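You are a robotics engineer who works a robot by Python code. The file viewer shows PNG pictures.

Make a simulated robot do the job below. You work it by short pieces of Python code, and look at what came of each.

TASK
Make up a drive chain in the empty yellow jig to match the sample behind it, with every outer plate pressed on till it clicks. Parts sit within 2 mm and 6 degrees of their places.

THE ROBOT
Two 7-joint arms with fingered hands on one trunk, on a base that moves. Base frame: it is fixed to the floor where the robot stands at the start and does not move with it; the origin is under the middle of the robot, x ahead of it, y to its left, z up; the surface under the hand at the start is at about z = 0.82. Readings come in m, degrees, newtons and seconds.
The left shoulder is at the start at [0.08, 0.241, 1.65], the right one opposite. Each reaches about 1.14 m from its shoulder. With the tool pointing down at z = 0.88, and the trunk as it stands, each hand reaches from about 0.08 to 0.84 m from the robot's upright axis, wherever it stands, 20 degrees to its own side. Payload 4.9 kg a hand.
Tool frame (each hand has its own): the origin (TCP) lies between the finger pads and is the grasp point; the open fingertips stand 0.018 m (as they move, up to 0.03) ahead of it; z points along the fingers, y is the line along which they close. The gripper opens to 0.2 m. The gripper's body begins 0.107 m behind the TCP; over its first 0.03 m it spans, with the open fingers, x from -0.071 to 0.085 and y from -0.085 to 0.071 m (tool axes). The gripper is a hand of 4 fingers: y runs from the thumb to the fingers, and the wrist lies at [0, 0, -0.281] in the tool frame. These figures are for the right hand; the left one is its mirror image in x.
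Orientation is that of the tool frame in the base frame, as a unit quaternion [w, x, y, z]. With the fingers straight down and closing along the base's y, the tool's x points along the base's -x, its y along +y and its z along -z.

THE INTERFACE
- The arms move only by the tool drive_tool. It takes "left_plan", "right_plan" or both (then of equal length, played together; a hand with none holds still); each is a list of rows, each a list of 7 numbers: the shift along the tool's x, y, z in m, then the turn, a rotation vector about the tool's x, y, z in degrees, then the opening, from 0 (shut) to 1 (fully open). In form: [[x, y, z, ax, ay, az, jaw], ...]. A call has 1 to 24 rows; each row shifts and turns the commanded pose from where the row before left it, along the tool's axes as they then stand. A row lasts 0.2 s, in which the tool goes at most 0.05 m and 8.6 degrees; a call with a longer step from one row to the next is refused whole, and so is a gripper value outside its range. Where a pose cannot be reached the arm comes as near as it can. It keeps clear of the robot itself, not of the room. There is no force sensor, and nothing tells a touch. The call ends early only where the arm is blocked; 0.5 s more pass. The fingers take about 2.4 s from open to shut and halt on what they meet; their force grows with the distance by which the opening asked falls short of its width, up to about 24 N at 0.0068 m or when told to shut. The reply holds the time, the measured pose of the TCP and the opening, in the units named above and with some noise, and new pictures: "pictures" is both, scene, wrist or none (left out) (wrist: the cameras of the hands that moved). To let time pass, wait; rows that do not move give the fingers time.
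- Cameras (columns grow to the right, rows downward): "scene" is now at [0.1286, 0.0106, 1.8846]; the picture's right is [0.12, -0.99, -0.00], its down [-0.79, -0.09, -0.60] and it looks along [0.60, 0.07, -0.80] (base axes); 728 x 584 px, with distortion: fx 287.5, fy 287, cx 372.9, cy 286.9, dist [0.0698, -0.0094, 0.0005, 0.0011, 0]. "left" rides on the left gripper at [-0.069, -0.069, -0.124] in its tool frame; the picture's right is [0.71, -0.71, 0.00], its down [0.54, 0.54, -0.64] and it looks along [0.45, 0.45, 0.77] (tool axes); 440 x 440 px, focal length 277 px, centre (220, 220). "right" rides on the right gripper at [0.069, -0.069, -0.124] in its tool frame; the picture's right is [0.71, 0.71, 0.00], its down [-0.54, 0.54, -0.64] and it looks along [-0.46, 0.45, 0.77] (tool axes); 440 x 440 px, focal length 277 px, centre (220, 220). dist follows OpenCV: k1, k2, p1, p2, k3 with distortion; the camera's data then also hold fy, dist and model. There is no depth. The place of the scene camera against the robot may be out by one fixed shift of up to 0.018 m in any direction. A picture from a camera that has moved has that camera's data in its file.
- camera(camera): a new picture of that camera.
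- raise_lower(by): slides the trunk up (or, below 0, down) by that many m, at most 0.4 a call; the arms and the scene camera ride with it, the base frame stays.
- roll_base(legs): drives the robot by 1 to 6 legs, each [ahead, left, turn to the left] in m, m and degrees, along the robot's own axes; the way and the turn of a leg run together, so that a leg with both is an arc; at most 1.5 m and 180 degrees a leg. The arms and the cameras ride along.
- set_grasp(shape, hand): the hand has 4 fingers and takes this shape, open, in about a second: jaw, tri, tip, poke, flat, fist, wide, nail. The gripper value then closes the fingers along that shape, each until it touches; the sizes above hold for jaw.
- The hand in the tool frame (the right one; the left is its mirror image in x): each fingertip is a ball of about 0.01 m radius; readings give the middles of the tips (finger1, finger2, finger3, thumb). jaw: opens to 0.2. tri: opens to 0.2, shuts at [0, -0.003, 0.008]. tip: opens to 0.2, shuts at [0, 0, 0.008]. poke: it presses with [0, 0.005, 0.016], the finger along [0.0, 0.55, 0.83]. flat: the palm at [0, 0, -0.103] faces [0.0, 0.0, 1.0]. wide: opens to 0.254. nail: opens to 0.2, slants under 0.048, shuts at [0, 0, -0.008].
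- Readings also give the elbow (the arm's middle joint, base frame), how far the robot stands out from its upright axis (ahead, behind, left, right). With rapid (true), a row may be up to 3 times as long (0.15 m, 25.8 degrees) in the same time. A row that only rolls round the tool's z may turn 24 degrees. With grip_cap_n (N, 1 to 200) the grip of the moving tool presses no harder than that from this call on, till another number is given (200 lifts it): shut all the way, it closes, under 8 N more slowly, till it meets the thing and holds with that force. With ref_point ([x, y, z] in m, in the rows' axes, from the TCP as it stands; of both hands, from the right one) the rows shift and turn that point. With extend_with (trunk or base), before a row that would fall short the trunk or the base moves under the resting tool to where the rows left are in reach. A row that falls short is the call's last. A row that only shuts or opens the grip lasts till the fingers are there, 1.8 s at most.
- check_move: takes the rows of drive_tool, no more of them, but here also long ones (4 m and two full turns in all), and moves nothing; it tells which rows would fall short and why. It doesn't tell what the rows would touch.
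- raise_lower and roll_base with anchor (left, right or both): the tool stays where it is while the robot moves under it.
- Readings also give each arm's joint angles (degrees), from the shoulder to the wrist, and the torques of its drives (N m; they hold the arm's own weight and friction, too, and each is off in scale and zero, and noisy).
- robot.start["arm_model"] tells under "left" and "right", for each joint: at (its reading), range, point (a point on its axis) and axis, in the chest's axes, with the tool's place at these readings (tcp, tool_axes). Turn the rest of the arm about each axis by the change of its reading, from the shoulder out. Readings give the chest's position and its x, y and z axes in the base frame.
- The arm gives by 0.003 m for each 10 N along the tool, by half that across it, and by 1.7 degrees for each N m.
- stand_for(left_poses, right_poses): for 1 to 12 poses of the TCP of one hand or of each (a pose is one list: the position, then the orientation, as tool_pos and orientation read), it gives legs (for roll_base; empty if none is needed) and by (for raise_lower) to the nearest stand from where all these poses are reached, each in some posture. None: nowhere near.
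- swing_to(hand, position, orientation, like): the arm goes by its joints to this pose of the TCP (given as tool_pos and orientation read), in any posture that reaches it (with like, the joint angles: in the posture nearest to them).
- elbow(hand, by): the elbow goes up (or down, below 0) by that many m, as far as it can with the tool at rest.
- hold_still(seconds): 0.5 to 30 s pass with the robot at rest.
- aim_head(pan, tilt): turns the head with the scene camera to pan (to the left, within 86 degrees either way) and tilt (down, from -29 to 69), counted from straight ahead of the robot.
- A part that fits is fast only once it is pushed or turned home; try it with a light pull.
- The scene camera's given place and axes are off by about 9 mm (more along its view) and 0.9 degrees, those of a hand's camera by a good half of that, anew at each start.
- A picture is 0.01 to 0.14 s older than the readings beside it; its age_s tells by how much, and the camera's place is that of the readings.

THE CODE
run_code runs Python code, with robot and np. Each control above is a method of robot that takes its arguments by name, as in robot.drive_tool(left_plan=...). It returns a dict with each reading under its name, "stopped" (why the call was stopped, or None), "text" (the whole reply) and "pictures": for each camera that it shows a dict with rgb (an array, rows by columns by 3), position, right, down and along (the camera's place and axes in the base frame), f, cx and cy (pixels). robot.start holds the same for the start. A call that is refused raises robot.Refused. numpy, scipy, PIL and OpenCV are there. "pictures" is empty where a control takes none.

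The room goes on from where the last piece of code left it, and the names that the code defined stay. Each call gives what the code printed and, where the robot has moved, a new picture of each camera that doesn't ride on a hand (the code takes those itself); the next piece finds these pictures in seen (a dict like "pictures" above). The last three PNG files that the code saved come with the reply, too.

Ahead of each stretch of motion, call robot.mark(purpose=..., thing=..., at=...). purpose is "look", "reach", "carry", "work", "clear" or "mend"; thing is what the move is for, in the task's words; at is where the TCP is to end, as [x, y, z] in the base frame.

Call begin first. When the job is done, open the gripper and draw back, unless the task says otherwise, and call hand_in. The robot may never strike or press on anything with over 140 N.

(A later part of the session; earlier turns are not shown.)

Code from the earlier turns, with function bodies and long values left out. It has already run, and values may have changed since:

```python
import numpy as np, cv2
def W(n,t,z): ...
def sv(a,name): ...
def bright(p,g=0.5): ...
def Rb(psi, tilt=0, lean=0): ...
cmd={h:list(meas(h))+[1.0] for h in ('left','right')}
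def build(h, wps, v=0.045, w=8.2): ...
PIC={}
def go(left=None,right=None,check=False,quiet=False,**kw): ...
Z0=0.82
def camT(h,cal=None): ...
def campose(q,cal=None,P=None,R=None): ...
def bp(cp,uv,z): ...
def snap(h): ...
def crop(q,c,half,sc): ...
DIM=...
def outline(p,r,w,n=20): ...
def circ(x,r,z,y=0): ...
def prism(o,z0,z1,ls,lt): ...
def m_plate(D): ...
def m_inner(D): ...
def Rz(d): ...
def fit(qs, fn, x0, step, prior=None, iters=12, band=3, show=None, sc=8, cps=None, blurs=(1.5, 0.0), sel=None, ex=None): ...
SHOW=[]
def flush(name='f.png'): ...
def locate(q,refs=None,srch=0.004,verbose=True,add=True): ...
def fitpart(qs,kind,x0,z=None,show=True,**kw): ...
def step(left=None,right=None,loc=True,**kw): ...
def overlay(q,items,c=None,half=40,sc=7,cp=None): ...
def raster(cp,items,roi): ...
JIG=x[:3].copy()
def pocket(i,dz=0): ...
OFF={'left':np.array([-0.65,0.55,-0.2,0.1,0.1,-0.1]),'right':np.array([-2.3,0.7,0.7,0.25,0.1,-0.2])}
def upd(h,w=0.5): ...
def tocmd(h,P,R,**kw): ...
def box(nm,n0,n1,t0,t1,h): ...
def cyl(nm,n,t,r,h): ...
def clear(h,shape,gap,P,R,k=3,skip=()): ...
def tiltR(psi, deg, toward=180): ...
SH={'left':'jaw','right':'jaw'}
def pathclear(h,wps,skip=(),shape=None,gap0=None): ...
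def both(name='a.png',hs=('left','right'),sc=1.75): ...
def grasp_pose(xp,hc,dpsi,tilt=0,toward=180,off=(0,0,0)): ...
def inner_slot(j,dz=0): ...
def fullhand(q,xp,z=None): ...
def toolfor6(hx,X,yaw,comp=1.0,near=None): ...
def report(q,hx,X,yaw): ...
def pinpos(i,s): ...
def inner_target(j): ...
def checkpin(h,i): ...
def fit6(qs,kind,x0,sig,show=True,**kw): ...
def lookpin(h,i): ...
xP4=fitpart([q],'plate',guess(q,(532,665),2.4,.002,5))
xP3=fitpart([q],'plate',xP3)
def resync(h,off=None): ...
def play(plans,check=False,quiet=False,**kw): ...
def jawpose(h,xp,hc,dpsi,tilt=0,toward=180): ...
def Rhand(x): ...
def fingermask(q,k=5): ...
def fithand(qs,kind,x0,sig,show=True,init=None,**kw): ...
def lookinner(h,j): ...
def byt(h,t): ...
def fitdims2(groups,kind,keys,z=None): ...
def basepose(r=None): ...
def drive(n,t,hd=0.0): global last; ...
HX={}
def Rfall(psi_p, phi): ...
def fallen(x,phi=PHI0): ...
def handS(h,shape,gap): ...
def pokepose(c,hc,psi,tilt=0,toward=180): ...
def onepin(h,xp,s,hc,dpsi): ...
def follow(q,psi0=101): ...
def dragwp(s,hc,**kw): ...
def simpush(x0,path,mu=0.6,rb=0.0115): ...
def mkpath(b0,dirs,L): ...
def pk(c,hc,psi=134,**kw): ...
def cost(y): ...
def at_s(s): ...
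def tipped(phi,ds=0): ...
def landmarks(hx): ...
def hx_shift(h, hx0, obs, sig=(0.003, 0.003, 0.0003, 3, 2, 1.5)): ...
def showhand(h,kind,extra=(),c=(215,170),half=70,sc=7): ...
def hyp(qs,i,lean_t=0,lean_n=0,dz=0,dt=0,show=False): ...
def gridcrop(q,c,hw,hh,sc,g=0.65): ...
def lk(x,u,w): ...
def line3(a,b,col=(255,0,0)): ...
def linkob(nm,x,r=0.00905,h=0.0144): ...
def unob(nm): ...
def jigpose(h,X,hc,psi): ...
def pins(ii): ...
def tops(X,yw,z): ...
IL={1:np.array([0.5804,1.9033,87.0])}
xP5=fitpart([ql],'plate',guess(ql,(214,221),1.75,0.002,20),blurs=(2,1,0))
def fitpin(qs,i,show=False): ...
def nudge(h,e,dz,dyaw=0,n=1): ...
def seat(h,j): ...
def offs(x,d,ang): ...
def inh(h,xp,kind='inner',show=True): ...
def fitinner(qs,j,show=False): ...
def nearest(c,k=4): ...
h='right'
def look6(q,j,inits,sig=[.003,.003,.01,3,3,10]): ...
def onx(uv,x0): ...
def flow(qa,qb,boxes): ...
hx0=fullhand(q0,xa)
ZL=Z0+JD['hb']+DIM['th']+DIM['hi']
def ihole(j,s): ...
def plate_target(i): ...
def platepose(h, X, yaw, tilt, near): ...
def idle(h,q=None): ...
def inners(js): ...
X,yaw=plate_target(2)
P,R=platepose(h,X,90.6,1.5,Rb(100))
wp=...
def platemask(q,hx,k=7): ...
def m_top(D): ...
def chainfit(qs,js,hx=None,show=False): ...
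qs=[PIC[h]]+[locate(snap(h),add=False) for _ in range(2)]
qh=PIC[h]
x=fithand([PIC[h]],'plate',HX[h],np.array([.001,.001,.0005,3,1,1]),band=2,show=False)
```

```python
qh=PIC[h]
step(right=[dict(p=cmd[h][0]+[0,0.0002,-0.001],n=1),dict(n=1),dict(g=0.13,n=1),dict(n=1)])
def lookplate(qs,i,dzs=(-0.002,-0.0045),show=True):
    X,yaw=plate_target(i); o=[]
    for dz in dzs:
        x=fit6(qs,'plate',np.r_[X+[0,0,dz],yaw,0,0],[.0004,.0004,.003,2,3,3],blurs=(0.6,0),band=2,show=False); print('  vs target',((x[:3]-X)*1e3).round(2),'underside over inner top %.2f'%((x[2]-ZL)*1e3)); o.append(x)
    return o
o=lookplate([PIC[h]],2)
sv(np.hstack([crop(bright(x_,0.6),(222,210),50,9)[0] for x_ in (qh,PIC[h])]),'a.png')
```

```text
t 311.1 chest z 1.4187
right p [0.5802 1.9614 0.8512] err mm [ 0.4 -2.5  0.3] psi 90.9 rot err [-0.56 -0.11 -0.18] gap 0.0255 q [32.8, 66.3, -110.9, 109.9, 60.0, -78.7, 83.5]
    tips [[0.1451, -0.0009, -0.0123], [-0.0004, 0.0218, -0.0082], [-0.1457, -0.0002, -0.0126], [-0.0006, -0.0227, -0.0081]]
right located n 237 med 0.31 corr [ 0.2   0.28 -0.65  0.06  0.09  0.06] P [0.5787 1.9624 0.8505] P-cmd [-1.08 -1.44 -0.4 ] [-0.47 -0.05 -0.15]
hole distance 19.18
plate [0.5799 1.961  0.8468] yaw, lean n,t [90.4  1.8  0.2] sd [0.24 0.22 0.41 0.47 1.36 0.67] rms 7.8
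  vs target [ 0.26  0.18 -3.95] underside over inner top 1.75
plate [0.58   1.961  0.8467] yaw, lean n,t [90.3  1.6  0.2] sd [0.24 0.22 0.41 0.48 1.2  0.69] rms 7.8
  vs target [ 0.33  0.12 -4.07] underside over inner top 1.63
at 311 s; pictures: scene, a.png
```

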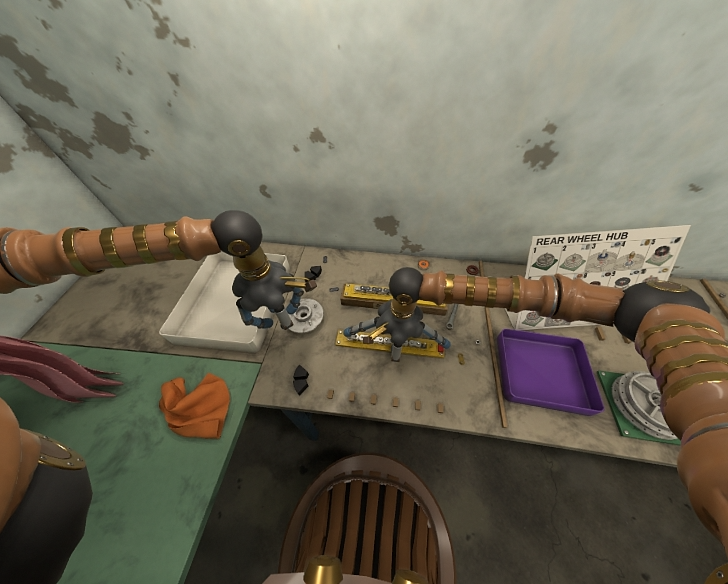

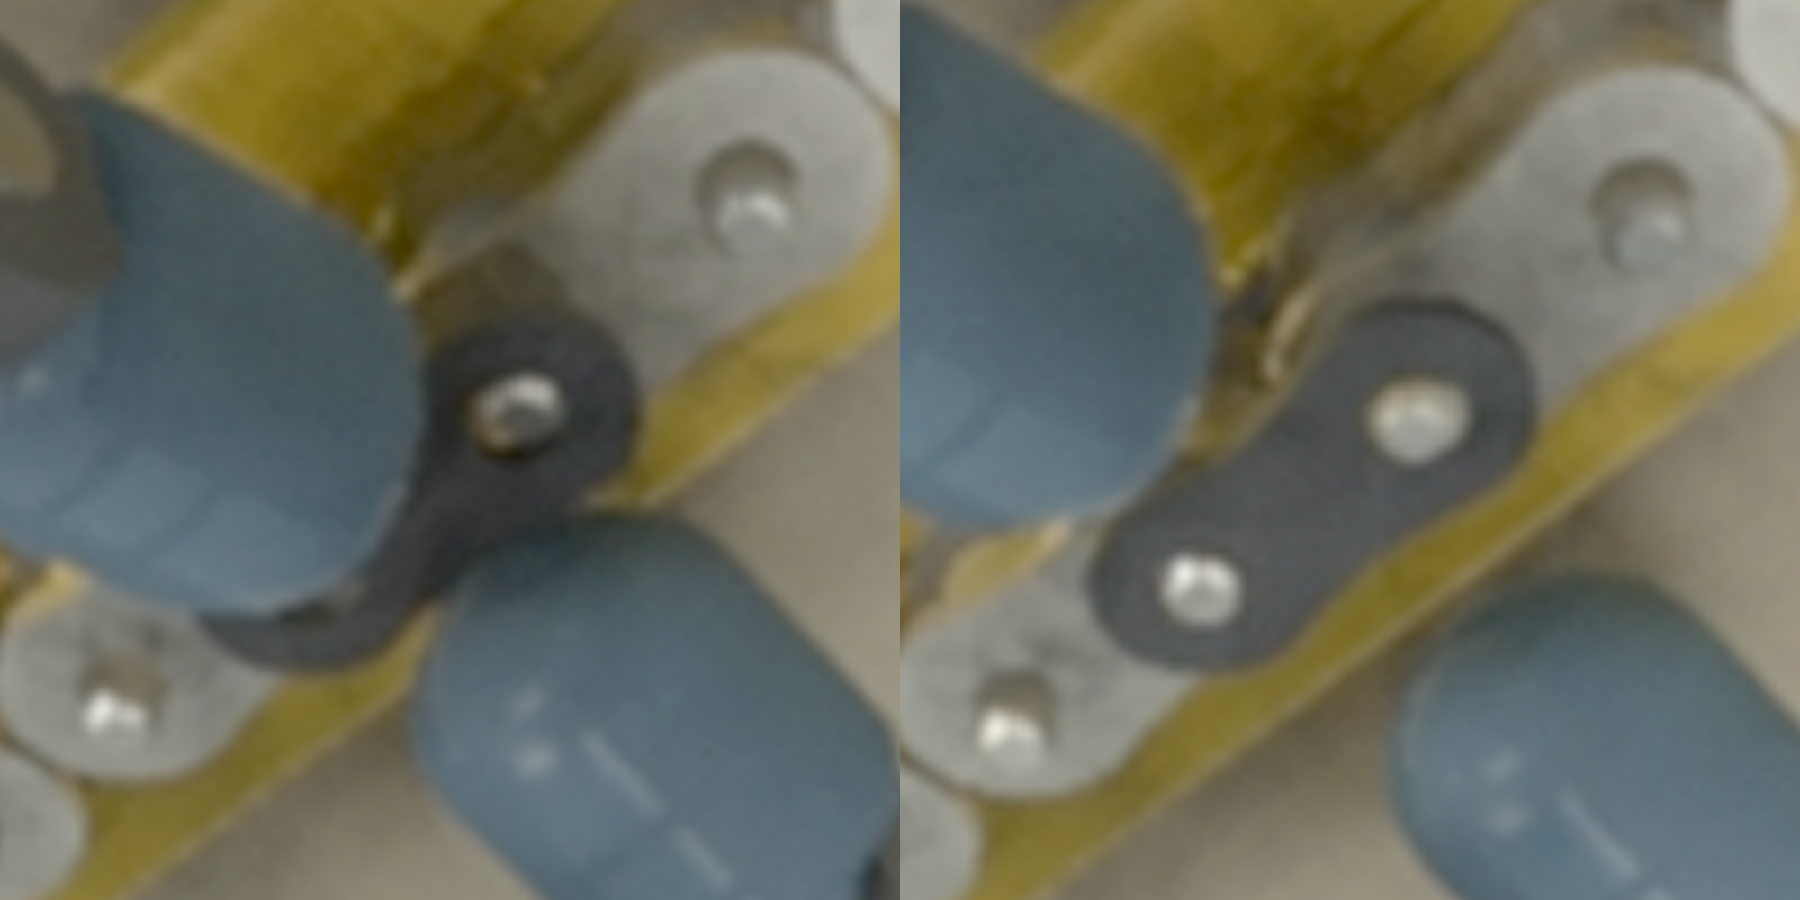

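```python
PLT={2:o[0]}
def finger(d,rho,kind='pinch'):
    if kind=='parked': J=[(.146,-.013),(.12,-.036),(.093,-.068),(.04,-.122)]
    elif kind=='crept': J=[(.135,-.005),(.114,-.031),(.09,-.064),(.04,-.122)]
    elif kind=='nail': J=[(rho,-.008),(rho+.0245,-.0155),(rho+.049,-.049),(.04,-.122)]
    else: J=[(rho,.008),(rho+np.interp(rho,[.04,.11],[.014,-.01]),-.02),(rho+np.interp(rho,[.03,.11],[.038,-.03]),-.052),(.04,-.122)]
    J=np.array(J); P=np.vstack([np.linspace(a,b,4,endpoint=False) for a,b in zip(J[:-1],J[1:])])
    return np.c_[P[:,:1]*np.array(d),P[:,1],np.r_[.0112,.012,.012,.012,np.full(8,.0135)]]
box('jig',0.553,0.607,1.8132,2.146,0.0105); cyl('scr1',0.563,1.823,0.004,0.014); cyl('scr2',0.599,1.823,0.004,0.014)
xP6=np.array([0.598,0.753,110.]); xG=np.array([0.5601,1.7629,9.6])
for nm,x in dict(G=xG,P3=xP3,P4=xP4,P5=xP5,P6=xP6).items():
    print(nm,x)
    for d in range(-30,31,6):
        print('  ',d,round(x[2]+d),clear('right','nail',0.021,np.r_[x[:2],Z0+0.003],Rb(x[2]+d))[:3])
```

```text
G [0.5601 1.7629 9.6   ]
   -30 -20 [(-6.8, 'red'), (-2.1, 'jig'), (1.1, 'wood0')]
   -24 -14 [(-7.4, 'red'), (-3.1, 'jig'), (1.7, 'scr1')]
   -18 -8 [(-7.6, 'red'), (-3.6, 'jig'), (-0.7, 'scr1')]
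   -12 -2 [(-6.5, 'red'), (-3.9, 'jig'), (-1.5, 'scr1')]
   -6 4 [(-3.9, 'jig'), (-2.8, 'red'), (-0.5, 'scr1')]
   0 10 [(-3.5, 'jig'), (-0.2, 'wrench'), (1.5, 'red')]
   6 16 [(-6.1, 'sample'), (-1.8, 'jig'), (2.4, 'wrench')]
   12 22 [(-2.0, 'sample'), (1.5, 'jig'), (9.6, 'scr1')]
   18 28 [(4.3, 'sample'), (5.5, 'jig'), (11.4, 'div1')]
   24 34 [(-1.3, 'div1'), (9.9, 'jig'), (12.1, 'sample')]
   30 40 [(-7.2, 'div1'), (2.4, 'ptray'), (14.3, 'jig')]
P3 [  0.764    2.1938 107.905 ]
   -30 78 [(-13.5, 'sample'), (-13.5, 'schain'), (-4.5, 'damp1')]
   -24 84 [(-13.5, 'sample'), (-13.5, 'schain'), (3.3, 'damp1')]
   -18 90 [(-13.5, 'sample'), (-2.7, 'schain'), (12.7, 'damp1')]
   -12 96 [(-3.2, 'sample'), (7.7, 'schain'), (14.8, 'wtray')]
   -6 102 [(7.6, 'sample'), (17.2, 'schain'), (17.2, 'wtray')]
   0 108 [(1.1, 'sample'), (13.3, 'carrier'), (19.0, 'damp1')]
   6 114 [(-5.0, 'sample'), (1.8, 'carrier'), (13.6, 'damp1')]
   12 120 [(-11.2, 'carrier'), (-10.1, 'sample'), (2.7, 'carrierhub')]
   18 126 [(-13.3, 'sample'), (-12.0, 'carrier'), (-9.8, 'carrierhub')]
   24 132 [(-13.5, 'carrierhub'), (-13.5, 'sample'), (-12.0, 'carrier')]
   30 138 [(-13.5, 'carrierhub'), (-13.5, 'sample'), (-12.0, 'carrier')]
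P4 [ 0.899   2.2569 10.2177]
   -30 -20 [(-79.6, 'wall'), (-5.8, 'damp1'), (40.2, 'wtray')]
   -24 -14 [(-84.0, 'wall'), (-5.4, 'damp1'), (34.5, 'wtray')]
   -18 -8 [(-86.8, 'wall'), (-3.1, 'damp1'), (29.9, 'wtray')]
   -12 -2 [(-88.1, 'wall'), (-0.6, 'damp1'), (26.8, 'wtray')]
   -6 4 [(-87.8, 'wall'), (4.0, 'damp1'), (25.5, 'wtray')]
   0 10 [(-85.9, 'wall'), (10.6, 'damp1'), (26.2, 'wtray')]
   6 16 [(-82.4, 'wall'), (15.1, 'damp1'), (27.9, 'wtray')]
   12 22 [(-77.3, 'wall'), (9.8, 'damp1'), (30.3, 'wtray')]
   18 28 [(-70.8, 'wall'), (4.5, 'damp1'), (17.0, 'sample')]
   24 34 [(-62.9, 'wall'), (-0.7, 'damp1'), (8.0, 'sample')]
   30 40 [(-53.7, 'wall'), (-5.8, 'damp1'), (10.5, 'sample')]
P5 [ 0.5276  1.1737 22.9068]
   -30 -7 [(-9.1, 'hub'), (-2.7, 'hubbase'), (13.5, 'sprocket')]
   -24 -1 [(-12.7, 'hub'), (-3.0, 'hubbase'), (25.2, 'st1.13')]
   -18 5 [(-13.5, 'hub'), (-2.9, 'hubbase'), (25.6, 'nut1.08')]
   -12 11 [(-13.5, 'hub'), (-2.3, 'hubbase'), (26.6, 'st1.18')]
   -6 17 [(-13.5, 'hub'), (-1.4, 'hubbase'), (24.5, 'st1.18')]
   0 23 [(-13.3, 'hub'), (-0.0, 'hubbase'), (21.8, 'st1.18')]
   6 29 [(-9.8, 'hub'), (1.8, 'hubbase'), (19.0, 'st1.18')]
   12 35 [(-5.3, 'hub'), (4.1, 'hubbase'), (16.3, 'st1.18')]
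   18 41 [(0.1, 'hub'), (4.0, 'rednut'), (6.8, 'hubbase')]
   24 47 [(-4.2, 'rednut'), (6.2, 'hub'), (9.9, 'hubbase')]
   30 53 [(-0.0, 'rednut'), (6.6, 'st1.18'), (12.9, 'hub')]
P6 [  0.598   0.753 110.   ]
   -30 80 [(-13.5, 'pulley'), (-8.1, 'ramp'), (-7.0, 'ring')]
   -24 86 [(-13.5, 'pulley'), (-7.4, 'ring'), (-6.1, 'ramp')]
   -18 92 [(-13.5, 'pulley'), (-8.0, 'ring'), (-2.9, 'ramp')]
   -12 98 [(-13.5, 'pulley'), (-8.2, 'ring'), (1.1, 'ramp')]
   -6 104 [(-13.5, 'pulley'), (-7.7, 'ring'), (5.7, 'ramp')]
   0 110 [(-13.5, 'pulley'), (-7.4, 'ring'), (10.6, 'ramp')]
   6 116 [(-6.8, 'ring'), (-6.0, 'pulley'), (4.0, 'disc')]
   12 122 [(-11.1, 'disc'), (-4.4, 'ring'), (1.5, 'ramp')]
   18 128 [(-12.0, 'disc'), (-6.4, 'ramp'), (-0.6, 'ring')]
   24 134 [(-12.0, 'disc'), (-12.0, 'ramp'), (-5.3, 'pulley')]
   30 140 [(-12.0, 'disc'), (-12.0, 'ramp'), (-11.1, 'pulley')]
at 311 s; pictures: none, as the robot has not moved
```

```python
PG=np.r_[xG[:2],Z0]; P3=np.r_[xP3[:2],Z0]
OFF['right']=np.array([-2.0,-1.5,0.0,-0.35,-0.1,-0.3])
pr=cmd['right'][0]
WR=[dict(p=pr+[0,0,0.03],v=0.02,g=0.105),dict(p=[0.54,1.85,0.905],R=Rb(62)),tocmd('right',PG+[-0.005,0,0.062],Rb(30)),tocmd('right',PG+[0,0,0.028],Rb(29),v=0.02),dict(n=1)]
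cmd['left'][2]=1.0
WL=[dict(p=[0.70,2.225,0.975],R=Rb(112),g=0.105),tocmd('left',P3+[0,0,0.105],Rb(102),n=3),tocmd('left',P3+[0,0,0.035],Rb(102),v=0.014),dict(n=1)]
print(len(build('left',WL)),len(build('right',WR)))
pathclear('right',WR); pathclear('left',WL,shape='nail',gap0=0.2)
go(WL,WR,check=True);
```

```text
13 13
right path clearance (6.4, 'sample', 'row', 11, 'of', 13) low 24.7
left path clearance (9.7, 'sample', 'row', 11, 'of', 13) low 31.5
every row is in reach
left fingertips at the last pose, as now bent (base frame): [[1.969, 1.187, 0.843], [2.008, 1.199, 0.843], [1.996, 1.238, 0.843], [1.957, 1.226, 0.843]]
right fingertips at the last pose, as now bent (base frame): [[1.693, 0.98, 0.86], [1.547, 0.984, 0.856], [1.407, 1.032, 0.86], [1.555, 1.029, 0.856]]
at 311 s; pictures: scene
```

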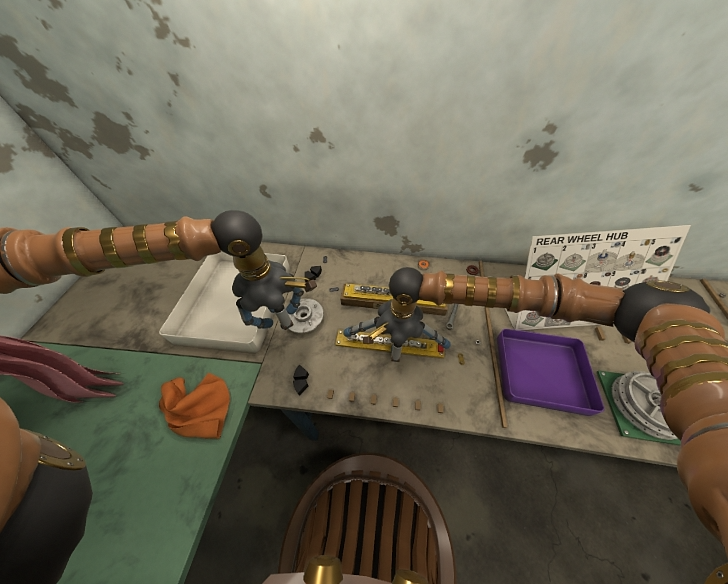

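```python
robot.mark(purpose='reach',thing='outer plates',at=list(W(*PG)))
last=robot.set_grasp(shape='nail',hand='left'); SH['left']='nail'; cmd['left'][2]=1.0
step(WL,WR)
both('b.png',sc=2.1)
```

```text
t 316.0 chest z 1.4188
left p [0.7618 2.1938 0.8513] err mm [-0.5  1.9 -3.1] psi 101.8 rot err [0.19 0.34 0.31] gap 0.0207 q [40.9, 72.5, -107.5, 86.6, 72.2, -72.3, 63.0]
    tips [[-0.1427, 0.0002, -0.0111], [0.0002, 0.0181, -0.009], [0.1398, 0.0001, -0.0076], [-0.0004, -0.0206, -0.0089]]
right p [0.5586 1.7611 0.8478] err mm [-3.5 -3.3  1.3] psi 29.0 rot err [-0.06 -0.32 -0.34] gap 0.0215 q [63.9, 62.4, -115.0, 119.3, 53.5, -83.8, 124.9]
    tips [[0.1457, 0.0001, -0.0132], [-0.0001, 0.02, -0.0085], [-0.1457, -0.0002, -0.0126], [-0.0003, -0.0193, -0.0085]]
left located n 97 med 0.32 corr [-0.03  1.02  0.4   0.19  0.01  0.01] P [0.7622 2.1942 0.8516] P-cmd [-0.2   2.21 -2.73] [0.36 0.37 0.32]
right located n 92 med 0.23 corr [ 0.11  0.39 -1.01 -0.01 -0.05 -0.04] P [0.5589 1.7625 0.8468] P-cmd [-3.15 -1.89  0.35] [-0.08 -0.33 -0.42]
at 316 s; pictures: scene, b.png
```

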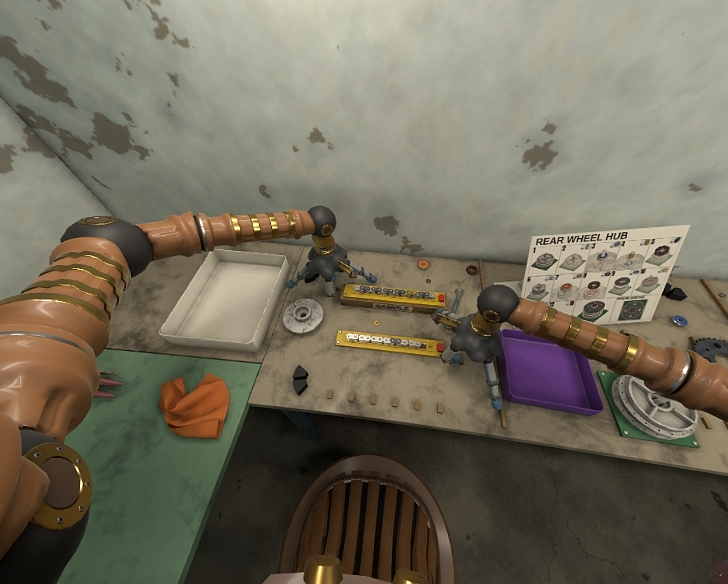

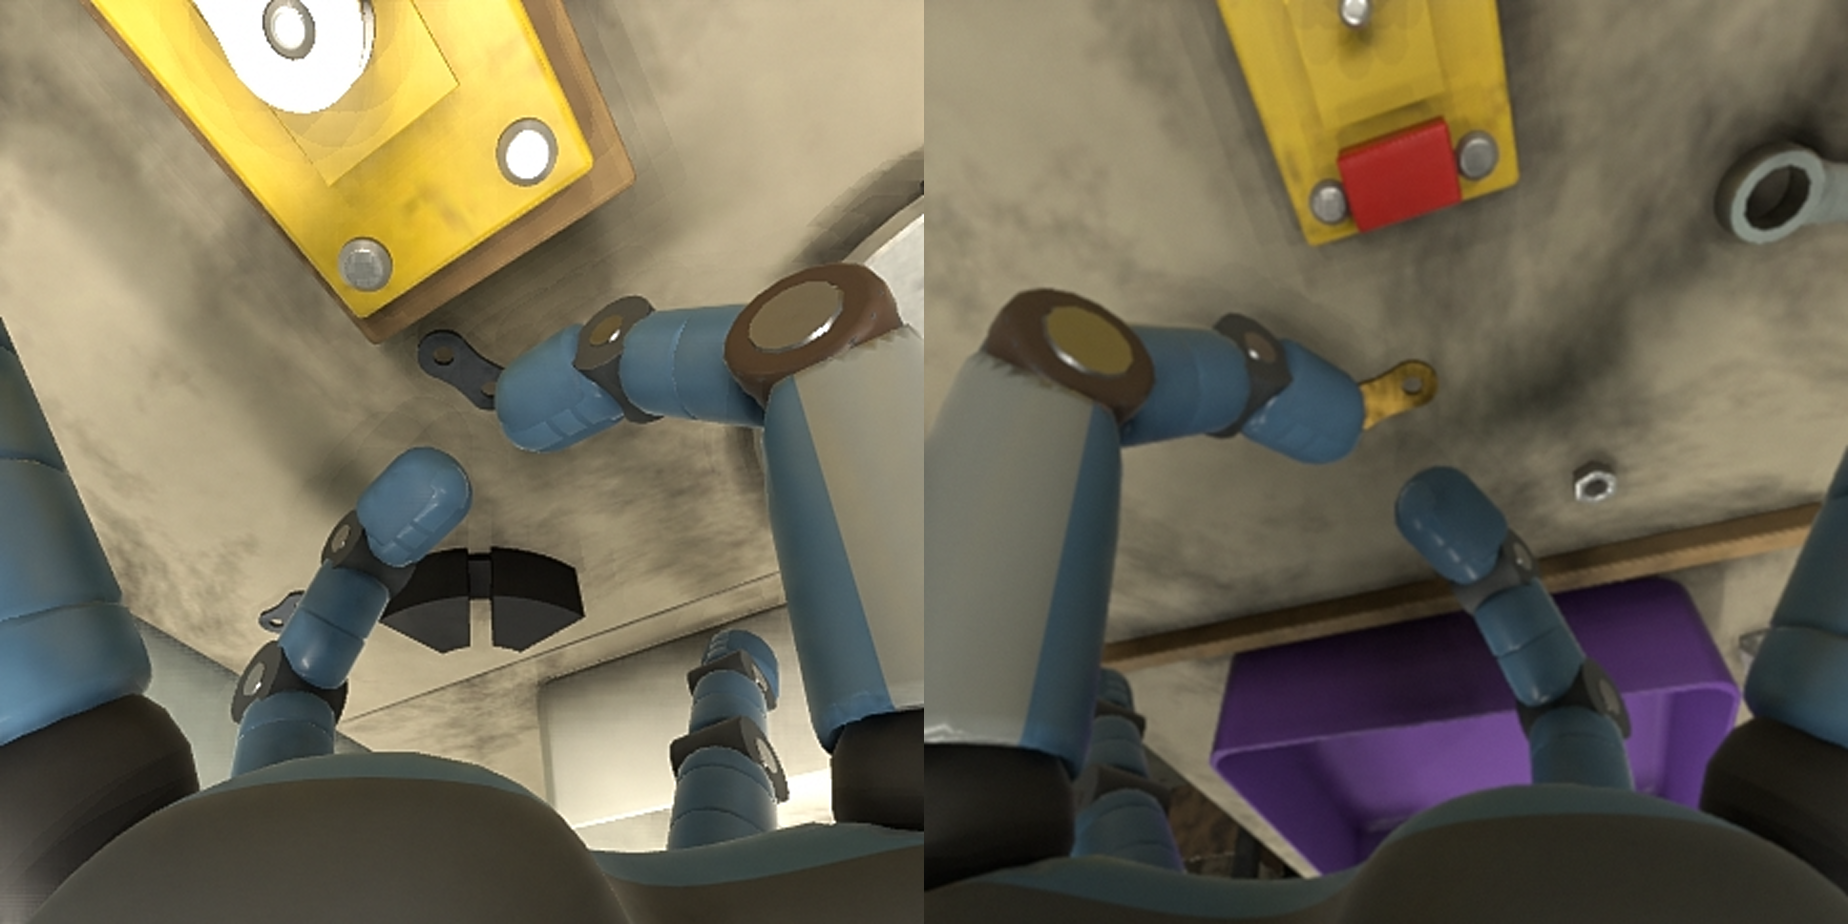

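```python
qL=[locate(snap('left'),add=False,verbose=False) for _ in range(2)]; qR=[locate(snap('right'),add=False,verbose=False) for _ in range(2)]
x3=fitpart(qL,'plate',xP3,show=True,blurs=(0.8,0)); xg=fitpart(qR,'plate',xG,show=True,blurs=(0.8,0)); SHOW[:]=[SHOW[0],SHOW[2]]; flush()
cp=campose(PIC['left'])
for z in (0.028,0.031,0.034): print(z,[bp(cp,np.array(uv)/2.1-0.26,Z0+z).round(4) for uv in ((636,178),(375,344))])
print([bp(cp,np.array(uv)/2.1-0.26,Z0+0.041).round(4) for uv in ((592,166),(360,316))])
print(PIC['left']['P'],PIC['right']['P'])
```

```text
plate [  0.764    2.194  107.6558] sd [0.02 0.03 0.13] rms 5.9
plate [0.5604 1.7627 8.9638] sd [0.08 0.05 0.36] rms 6.8
0.028 [array([0.7014, 2.1597, 0.8465]), array([0.7702, 2.1606, 0.8465])]
0.031 [array([0.7017, 2.1585, 0.8495]), array([0.7689, 2.1595, 0.8495])]
0.034 [array([0.702 , 2.1574, 0.8525]), array([0.7676, 2.1583, 0.8525])]
[array([0.7086, 2.1485, 0.8595]), array([0.763 , 2.1486, 0.8595])]
[0.7621 2.1942 0.8516] [0.559  1.7625 0.8469]
at 316 s; pictures: f.png
```

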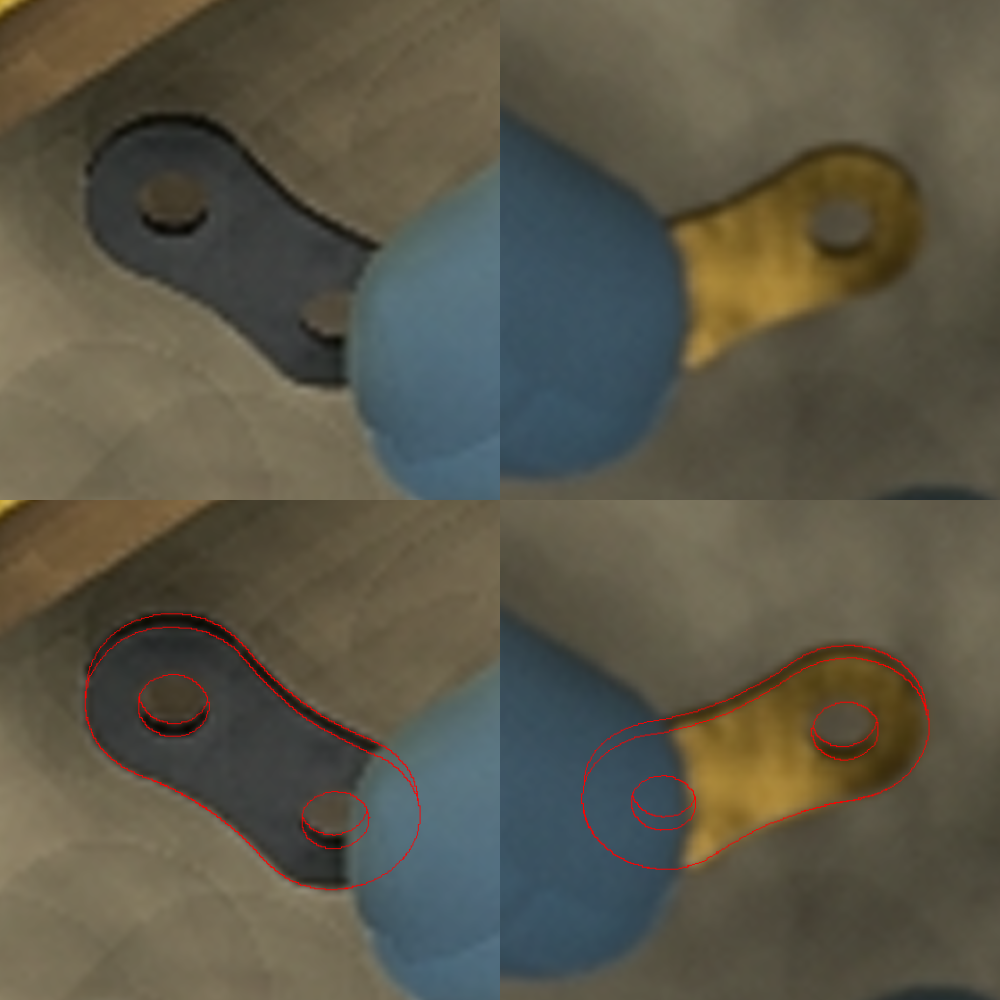

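```python
box('sample',0.7015,0.772,1.805,2.1595,0.032); box('sjig',0.708,0.766,1.815,2.149,0.042)
upd('left',1.0); upd('right',1.0)
CN={'right':np.array([-0.0003,0.0005,0.0]),'left':np.array([0.0014,0.0012,0.0])}
def nailpose(h,x,hgt,psi): R=Rb(psi); return np.r_[x[:2],Z0+hgt]-R@CN[h],R
xG=np.array([0.5602,1.7628,9.3]); xP3=x3
Pr,Rr=nailpose('right',xG,0.0019,29); Pl,Rl=nailpose('left',xP3,0.0045,102)
qa={k:PIC[k] for k in PIC}
step([tocmd('left',Pl+[0,0,0.008],Rl,v=0.012),tocmd('left',Pl,Rl,n=3),dict(n=1)],[tocmd('right',Pr+[0,0,0.009],Rr,v=0.01),tocmd('right',Pr,Rr,n=4),dict(n=1)])
print((PIC['left']['P']-Pl)*1e3+[0,0,4.5],(PIC['right']['P']-Pr)*1e3+[0,0,1.9],last['left_joint torques'],last['right_joint torques'])
sv(np.hstack([crop(bright(PIC[k],0.7),(220,210),70,7)[0] for k in ('left','right')]),'a.png')
```

```text
t 317.6 chest z 1.4191
left p [0.7634 2.1921 0.8215] err mm [ 0.   2.  -4.2] psi 101.9 rot err [0.03 0.46 0.23] gap 0.0216 q [40.0, 70.5, -108.5, 83.4, 71.6, -70.1, 61.6]
    tips [[-0.1455, -0.0004, -0.0132], [0.0, 0.0196, -0.0084], [0.1451, -0.0008, -0.0117], [-0.0001, -0.0206, -0.0075]]
right p [0.5614 1.7626 0.8219] err mm [-1.9 -2.6  1.9] psi 29.3 rot err [-0.2  -0.54 -0.12] gap 0.0215 q [63.3, 60.9, -116.6, 116.6, 51.5, -82.4, 123.8]
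    tips [[0.1457, 0.0001, -0.0132], [-0.0001, 0.02, -0.0085], [-0.1457, -0.0002, -0.0126], [-0.0003, -0.0193, -0.0085]]
left located n 50 med 0.28 corr [ 0.59  0.94  0.97  0.09  0.07 -0.02] P [0.7637 2.1929 0.8229] P-cmd [ 0.34  2.74 -2.79] [0.19 0.5  0.2 ]
right located n 66 med 0.26 corr [-0.38  0.5  -0.4  -0.01  0.01  0.01] P [0.5607 1.7636 0.8216] P-cmd [-2.66 -1.71  1.64] [-0.23 -0.49 -0.07]
[0.5702 0.5005 4.4199] [0.4615 0.1722 3.1567] [1.27, 33.25, 14.07, 4.22, -0.13, -0.14, -0.04] [-0.14, 23.29, 13.93, 6.09, 0.48, 0.37, -0.1]
at 318 s; pictures: scene, a.png
```

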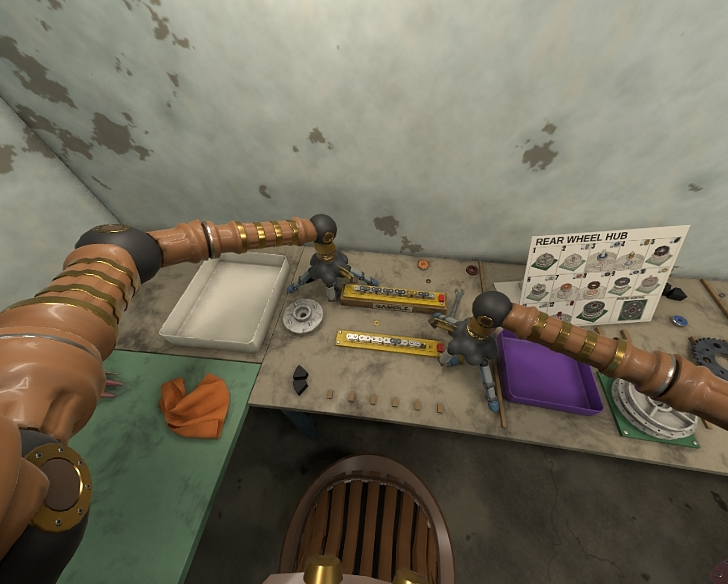

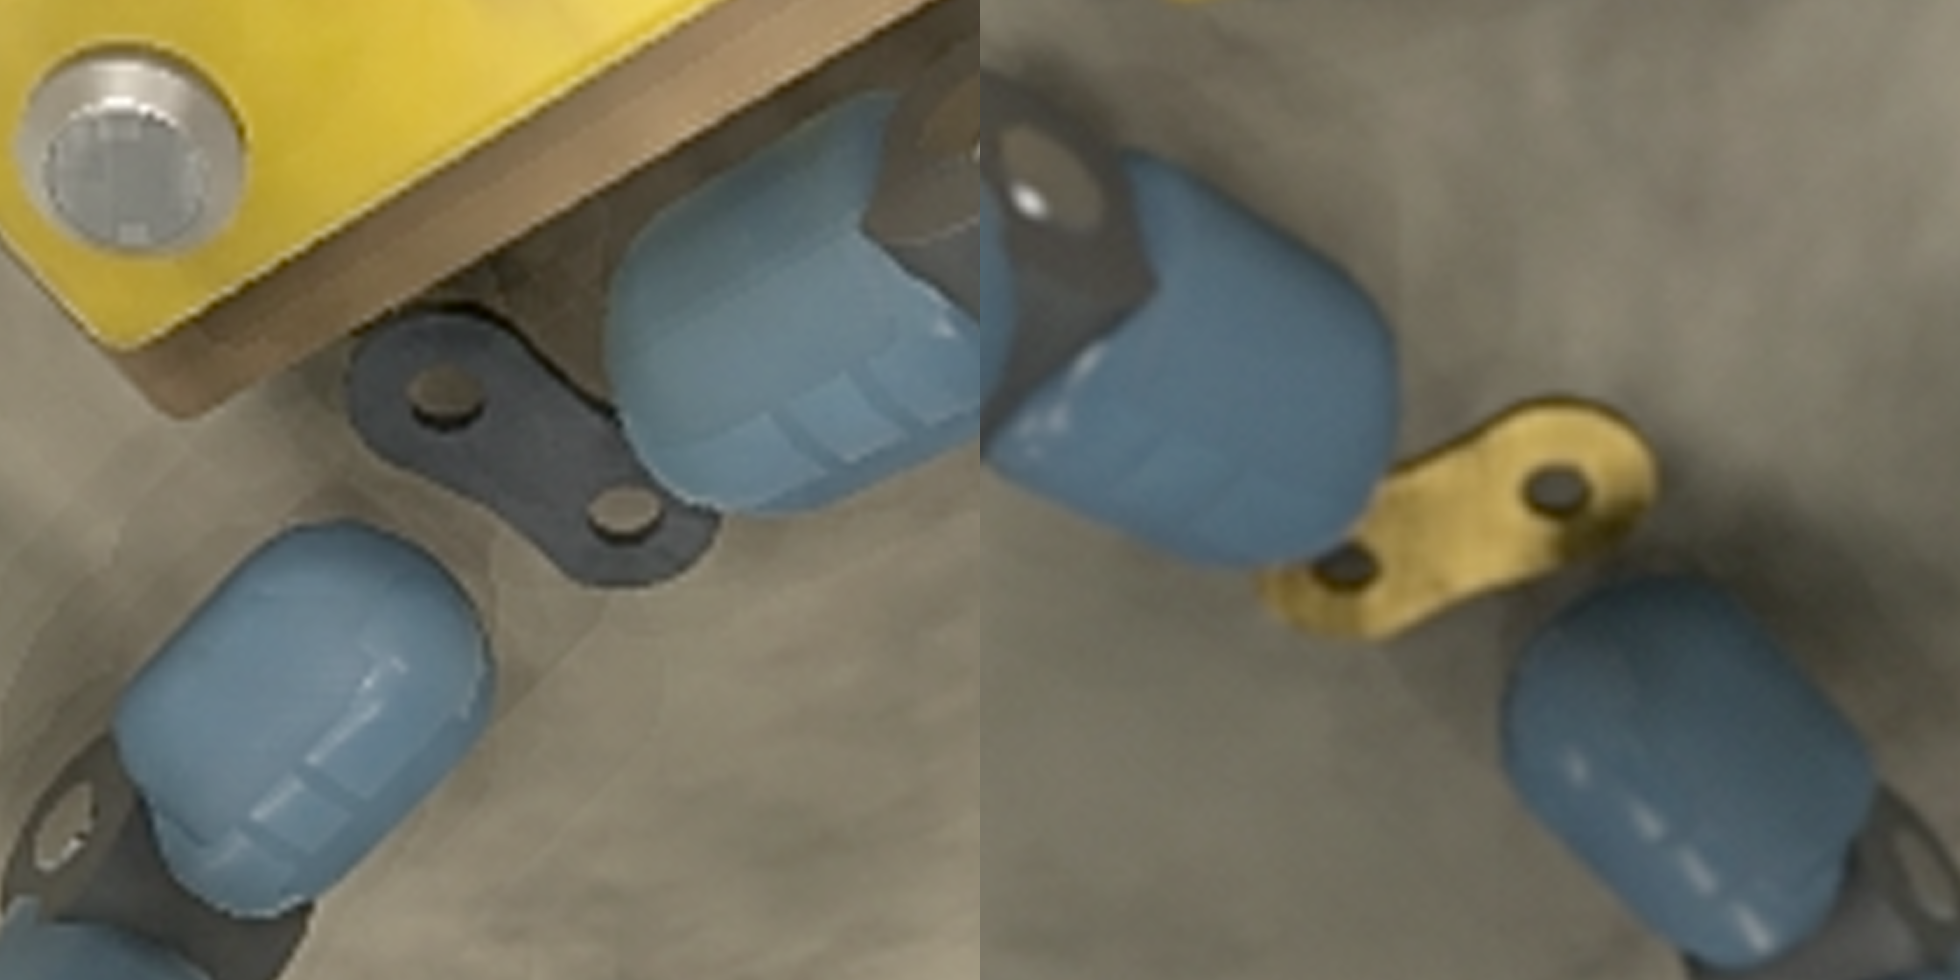

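```python
step(left=[dict(p=cmd['left'][0]+[-0.0004,-0.0004,-0.0021],n=2),dict(n=1)])
print((PIC['left']['P']-Pl)*1e3+[0,0,4.5],last['left_joint torques'])
zl_=PIC['left']['P'][2]-PIC['left']['cp'][2]
if zl_>-0.0021:
    step([dict(g=0.0),dict(n=1)],[dict(g=0.0),dict(n=1)],grip_cap_n=5)
    qb={k:PIC[k] for k in PIC}
    robot.mark(purpose='carry',thing='gold outer plate',at=list(W(*(pocket(1)+[0,0,0.025]))))
    step([dict(p=cmd['left'][0]+[0,0,0.016],n=2),dict(n=1)],[dict(p=cmd['right'][0]+[0,0,0.016],n=2),dict(n=1)],grip_cap_n=2)
    sv(np.vstack([np.hstack([crop(bright(d[k],0.7),(220,210),50,7)[0] for k in ('left','right')]) for d in (qb,PIC)]),'a.png')
else: print('left not yet touching')
```

```text
t 318.3 chest z 1.4192
left p [0.7632 2.1943 0.8205] err mm [ 0.2  4.6 -3.1] psi 101.9 rot err [0.03 0.46 0.23] gap 0.0215 q [40.0, 70.4, -108.5, 83.2, 71.5, -70.0, 61.4]
    tips [[-0.1455, -0.0004, -0.0132], [0.0, 0.0196, -0.0084], [0.1451, -0.0008, -0.0117], [-0.0001, -0.0206, -0.0075]]
left located n 154 med 0.22 corr [ 0.31 -0.72  1.15  0.08  0.16 -0.01] P [0.7637 2.1931 0.8219] P-cmd [ 0.72  3.37 -1.7 ] [0.17 0.57 0.23]
[0.5537 0.7329 3.4085] [0.52, 31.03, 13.1, 3.73, -0.11, -0.01, -0.06]
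t 319.6 chest z 1.4192
left p [0.7638 2.1934 0.8218] err mm [ 0.8  3.6 -1.8] psi 101.9 rot err [0.47 0.31 0.23] gap 0.0088 q [39.8, 70.5, -108.6, 83.2, 71.5, -70.2, 61.7]
    tips [[-0.1382, 0.0002, -0.0074], [0.0009, 0.0146, -0.0076], [0.1373, -0.0001, -0.0055], [0.0001, -0.0129, -0.0071]]
right p [0.5613 1.7624 0.8222] err mm [-2.  -2.8  2.2] psi 29.3 rot err [-0.2  -0.54 -0.12] gap 0.0069 q [63.3, 60.9, -116.6, 116.6, 51.6, -82.4, 123.8]
    tips [[0.1371, -0.0001, -0.0054], [-0.0003, 0.0146, -0.0069], [-0.1374, 0.0002, -0.0063], [-0.0004, -0.0135, -0.0077]]
left located n 200 med 0.37 corr [ 0.31 -0.11  0.5  -0.07  0.29  0.11] P [0.7638 2.1927 0.8227] P-cmd [ 0.85  2.96 -0.86] [0.4  0.64 0.35]
right located n 81 med 0.23 corr [-0.35  0.54 -0.35  0.01 -0.   -0.01] P [0.5606 1.7634 0.822 ] P-cmd [-2.73 -1.88  1.99] [-0.22 -0.49 -0.09]
t 320.7 chest z 1.4189
left p [0.7619 2.1931 0.8347] err mm [-1.   3.4 -4.9] psi 101.9 rot err [0.03 0.46 0.23] gap 0.0087 q [40.6, 71.2, -107.8, 84.9, 71.9, -71.2, 62.1]
    tips [[-0.1349, 0.0003, -0.0027], [-0.0001, 0.0153, -0.0069], [0.1384, 0.0006, -0.0063], [0.0006, -0.0137, -0.0074]]
right p [0.5616 1.7615 0.8375] err mm [-1.7 -3.7  1.5] psi 29.4 rot err [-0.33  0.06 -0.  ] gap 0.007 q [63.0, 62.0, -115.4, 117.8, 53.4, -83.5, 124.3]
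    tips [[0.1325, -0.0001, -0.0035], [-0.0003, 0.0146, -0.0069], [-0.1341, 0.0002, -0.0027], [0.0, -0.0135, -0.0069]]
left located n 297 med 0.37 corr [ 0.08  0.08  1.2   0.08 -0.   -0.11] P [0.7627 2.1925 0.8363] P-cmd [-0.24  2.81 -3.24] [0.19 0.4  0.13]
right located n 158 med 0.30 corr [-0.74  0.3  -0.37  0.04 -0.08 -0.11] P [0.5607 1.763  0.8368] P-cmd [-2.6  -2.23  0.76] [-0.27 -0.03 -0.11]
at 321 s; pictures: scene, a.png
```

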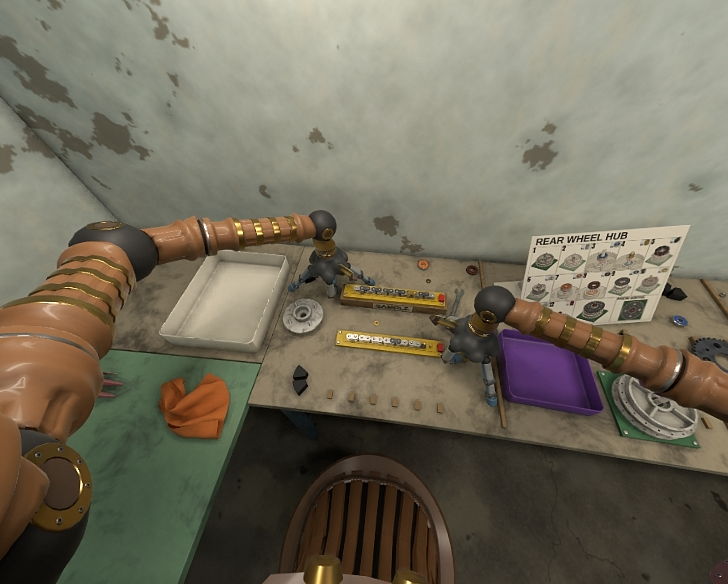

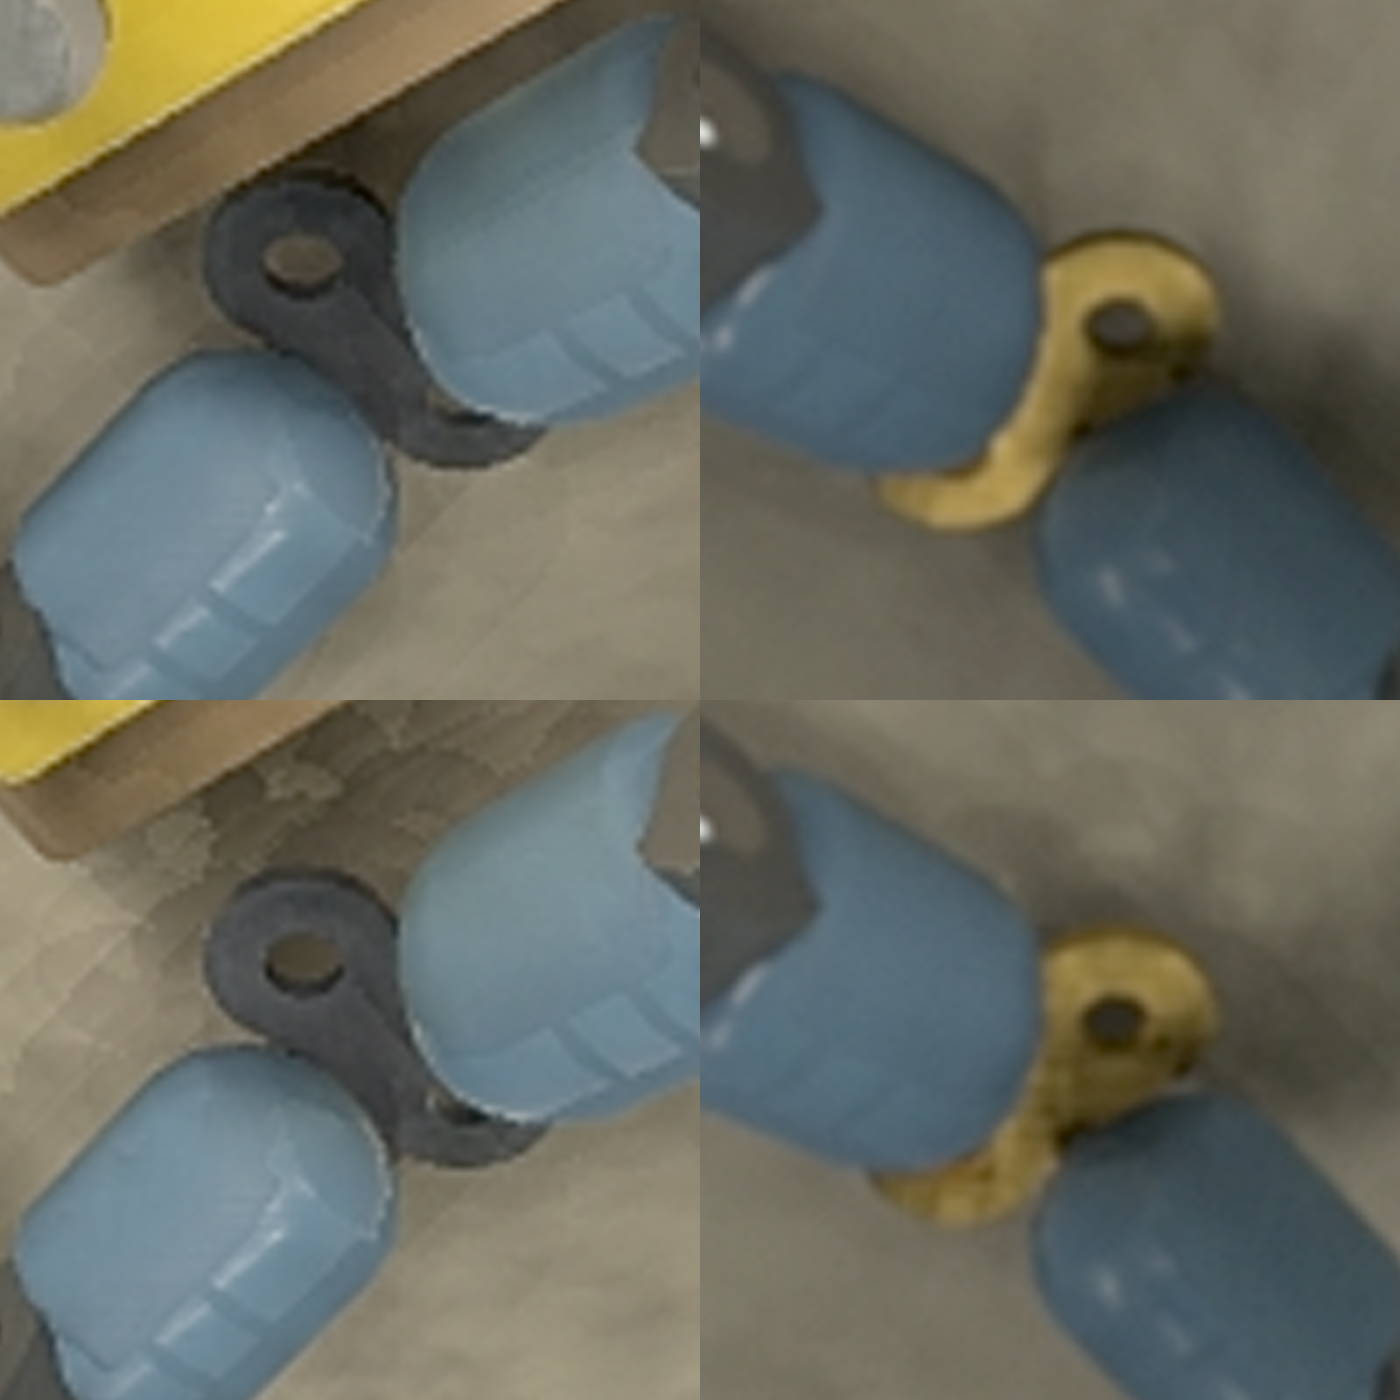

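```python
for k,xg0 in (('left',[0.764,2.194,102]),('right',[0.5602,1.7628,29])):
    xa=fitpart([qb[k]],'plate',xg0,show=False,blurs=(0.8,0)); hx0=fullhand(qb[k],xa); print(k,hx0[:3]*1e3,hx0[3:])
    qs=[snap(k) for _ in range(3)]
    HX[k]=fithand(qs,'plate',hx0,np.array([.001,.001,.0001,3,0.2,0.2]),band=2,show=True); del SHOW[-2:]
    x=fithand(qs,'plate',hx0,np.array([.001,.001,.0004,3,5,5]),band=2,show=False)
flush()
```

```text
plate [  0.766    2.1946 101.2085] sd [0.06 0.07 0.34] rms 6.3
left [1.4011 2.5516 4.2403] [-0.835  -0.2823  0.0974]
in hand [1.25 2.39 4.16] [-1.5 -0.4  0. ] sd [0.04 0.03 0.12 0.21 0.19 0.16] rms 5.9
in hand [1.06 2.12 3.76] [-0.9 -1.7 -0. ] sd [0.04 0.03 0.36 0.27 0.67 0.32] rms 5.8
plate [ 0.5614  1.7588 42.284 ] sd [0.09 0.12 0.77] rms 10.0
right [-1.5964  4.3962  3.5247] [12.9548  0.2205  0.0295]
in hand [-1.85  3.67  3.53] [11.8  0.2 -0.1] sd [0.11 0.07 0.13 0.75 0.2  0.19] rms 8.5
in hand [-0.1   3.8   3.79] [20.7 -1.3 -9. ] sd [0.15 0.12 0.47 0.99 1.37 0.77] rms 8.4
at 321 s; pictures: f.png
```

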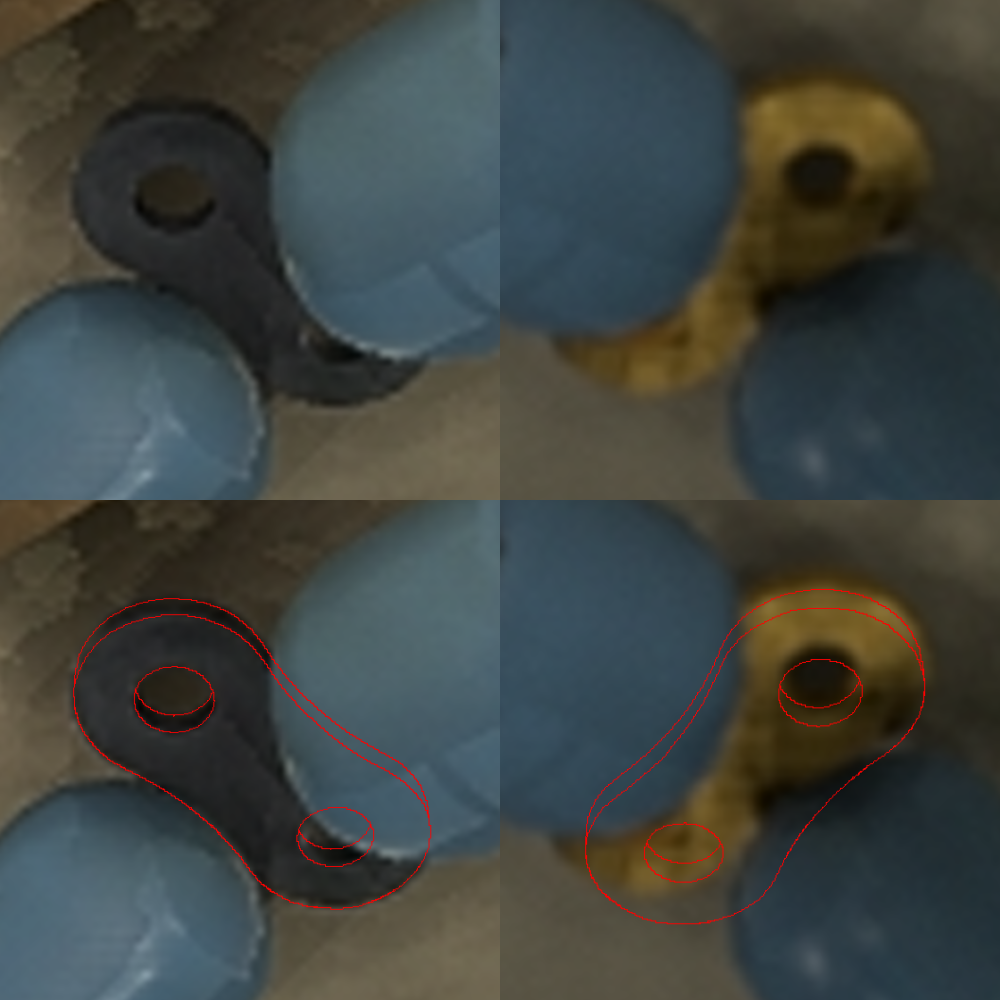

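```python
def chroma(q):
    a=q['rgb'].astype(np.float32)+3; s=a.sum(-1,keepdims=True)
    y=((a[...,0]+a[...,1])/2-a[...,2])
    im=np.clip(128+y*2.2,0,255); r=np.clip(128+(a[...,0]-a[...,2])/s[...,0]*380,0,255)
    o=dict(q); o['rgb']=np.stack([r,r,im],-1).astype(np.uint8); o['fm']=fingermask(q); return o
k='right'; qs=[snap(k) for _ in range(3)]
xa=fitpart([chroma(qb[k])],'plate',[0.5602,1.7628,26],show=False,blurs=(0.8,0)); hx0=fullhand(qb[k],xa); print(k,hx0[:3]*1e3,hx0[3:])
HX[k]=fithand([chroma(q) for q in qs],'plate',hx0,np.array([.001,.001,.0001,3,0.2,0.2]),band=2,show=True); del SHOW[-2:]
PIC[k]=qs[0]; cpt=camT(k)
SHOW.append(cv2.resize(np.vstack([crop(bright(qs[0],0.6),(220,214),30,8)[0],overlay(bright(qs[0],0.6),[(m_plate(DIM),HX[k][:3],Rhand(HX[k]))],c=(220,214),half=30,sc=8,cp=cpt)]),(500,1000))); flush()
```

```text
plate [ 0.5605  1.7614 31.712 ] sd [0.1  0.11 0.63] rms 12.0
right [-1.085   1.6914  3.5155] [2.383  0.2114 0.0695]
in hand [-0.83  0.72  3.5 ] [1.2 0.1 0.1] sd [0.06 0.05 0.13 0.32 0.2  0.18] rms 10.4
at 321 s; pictures: f.png
```

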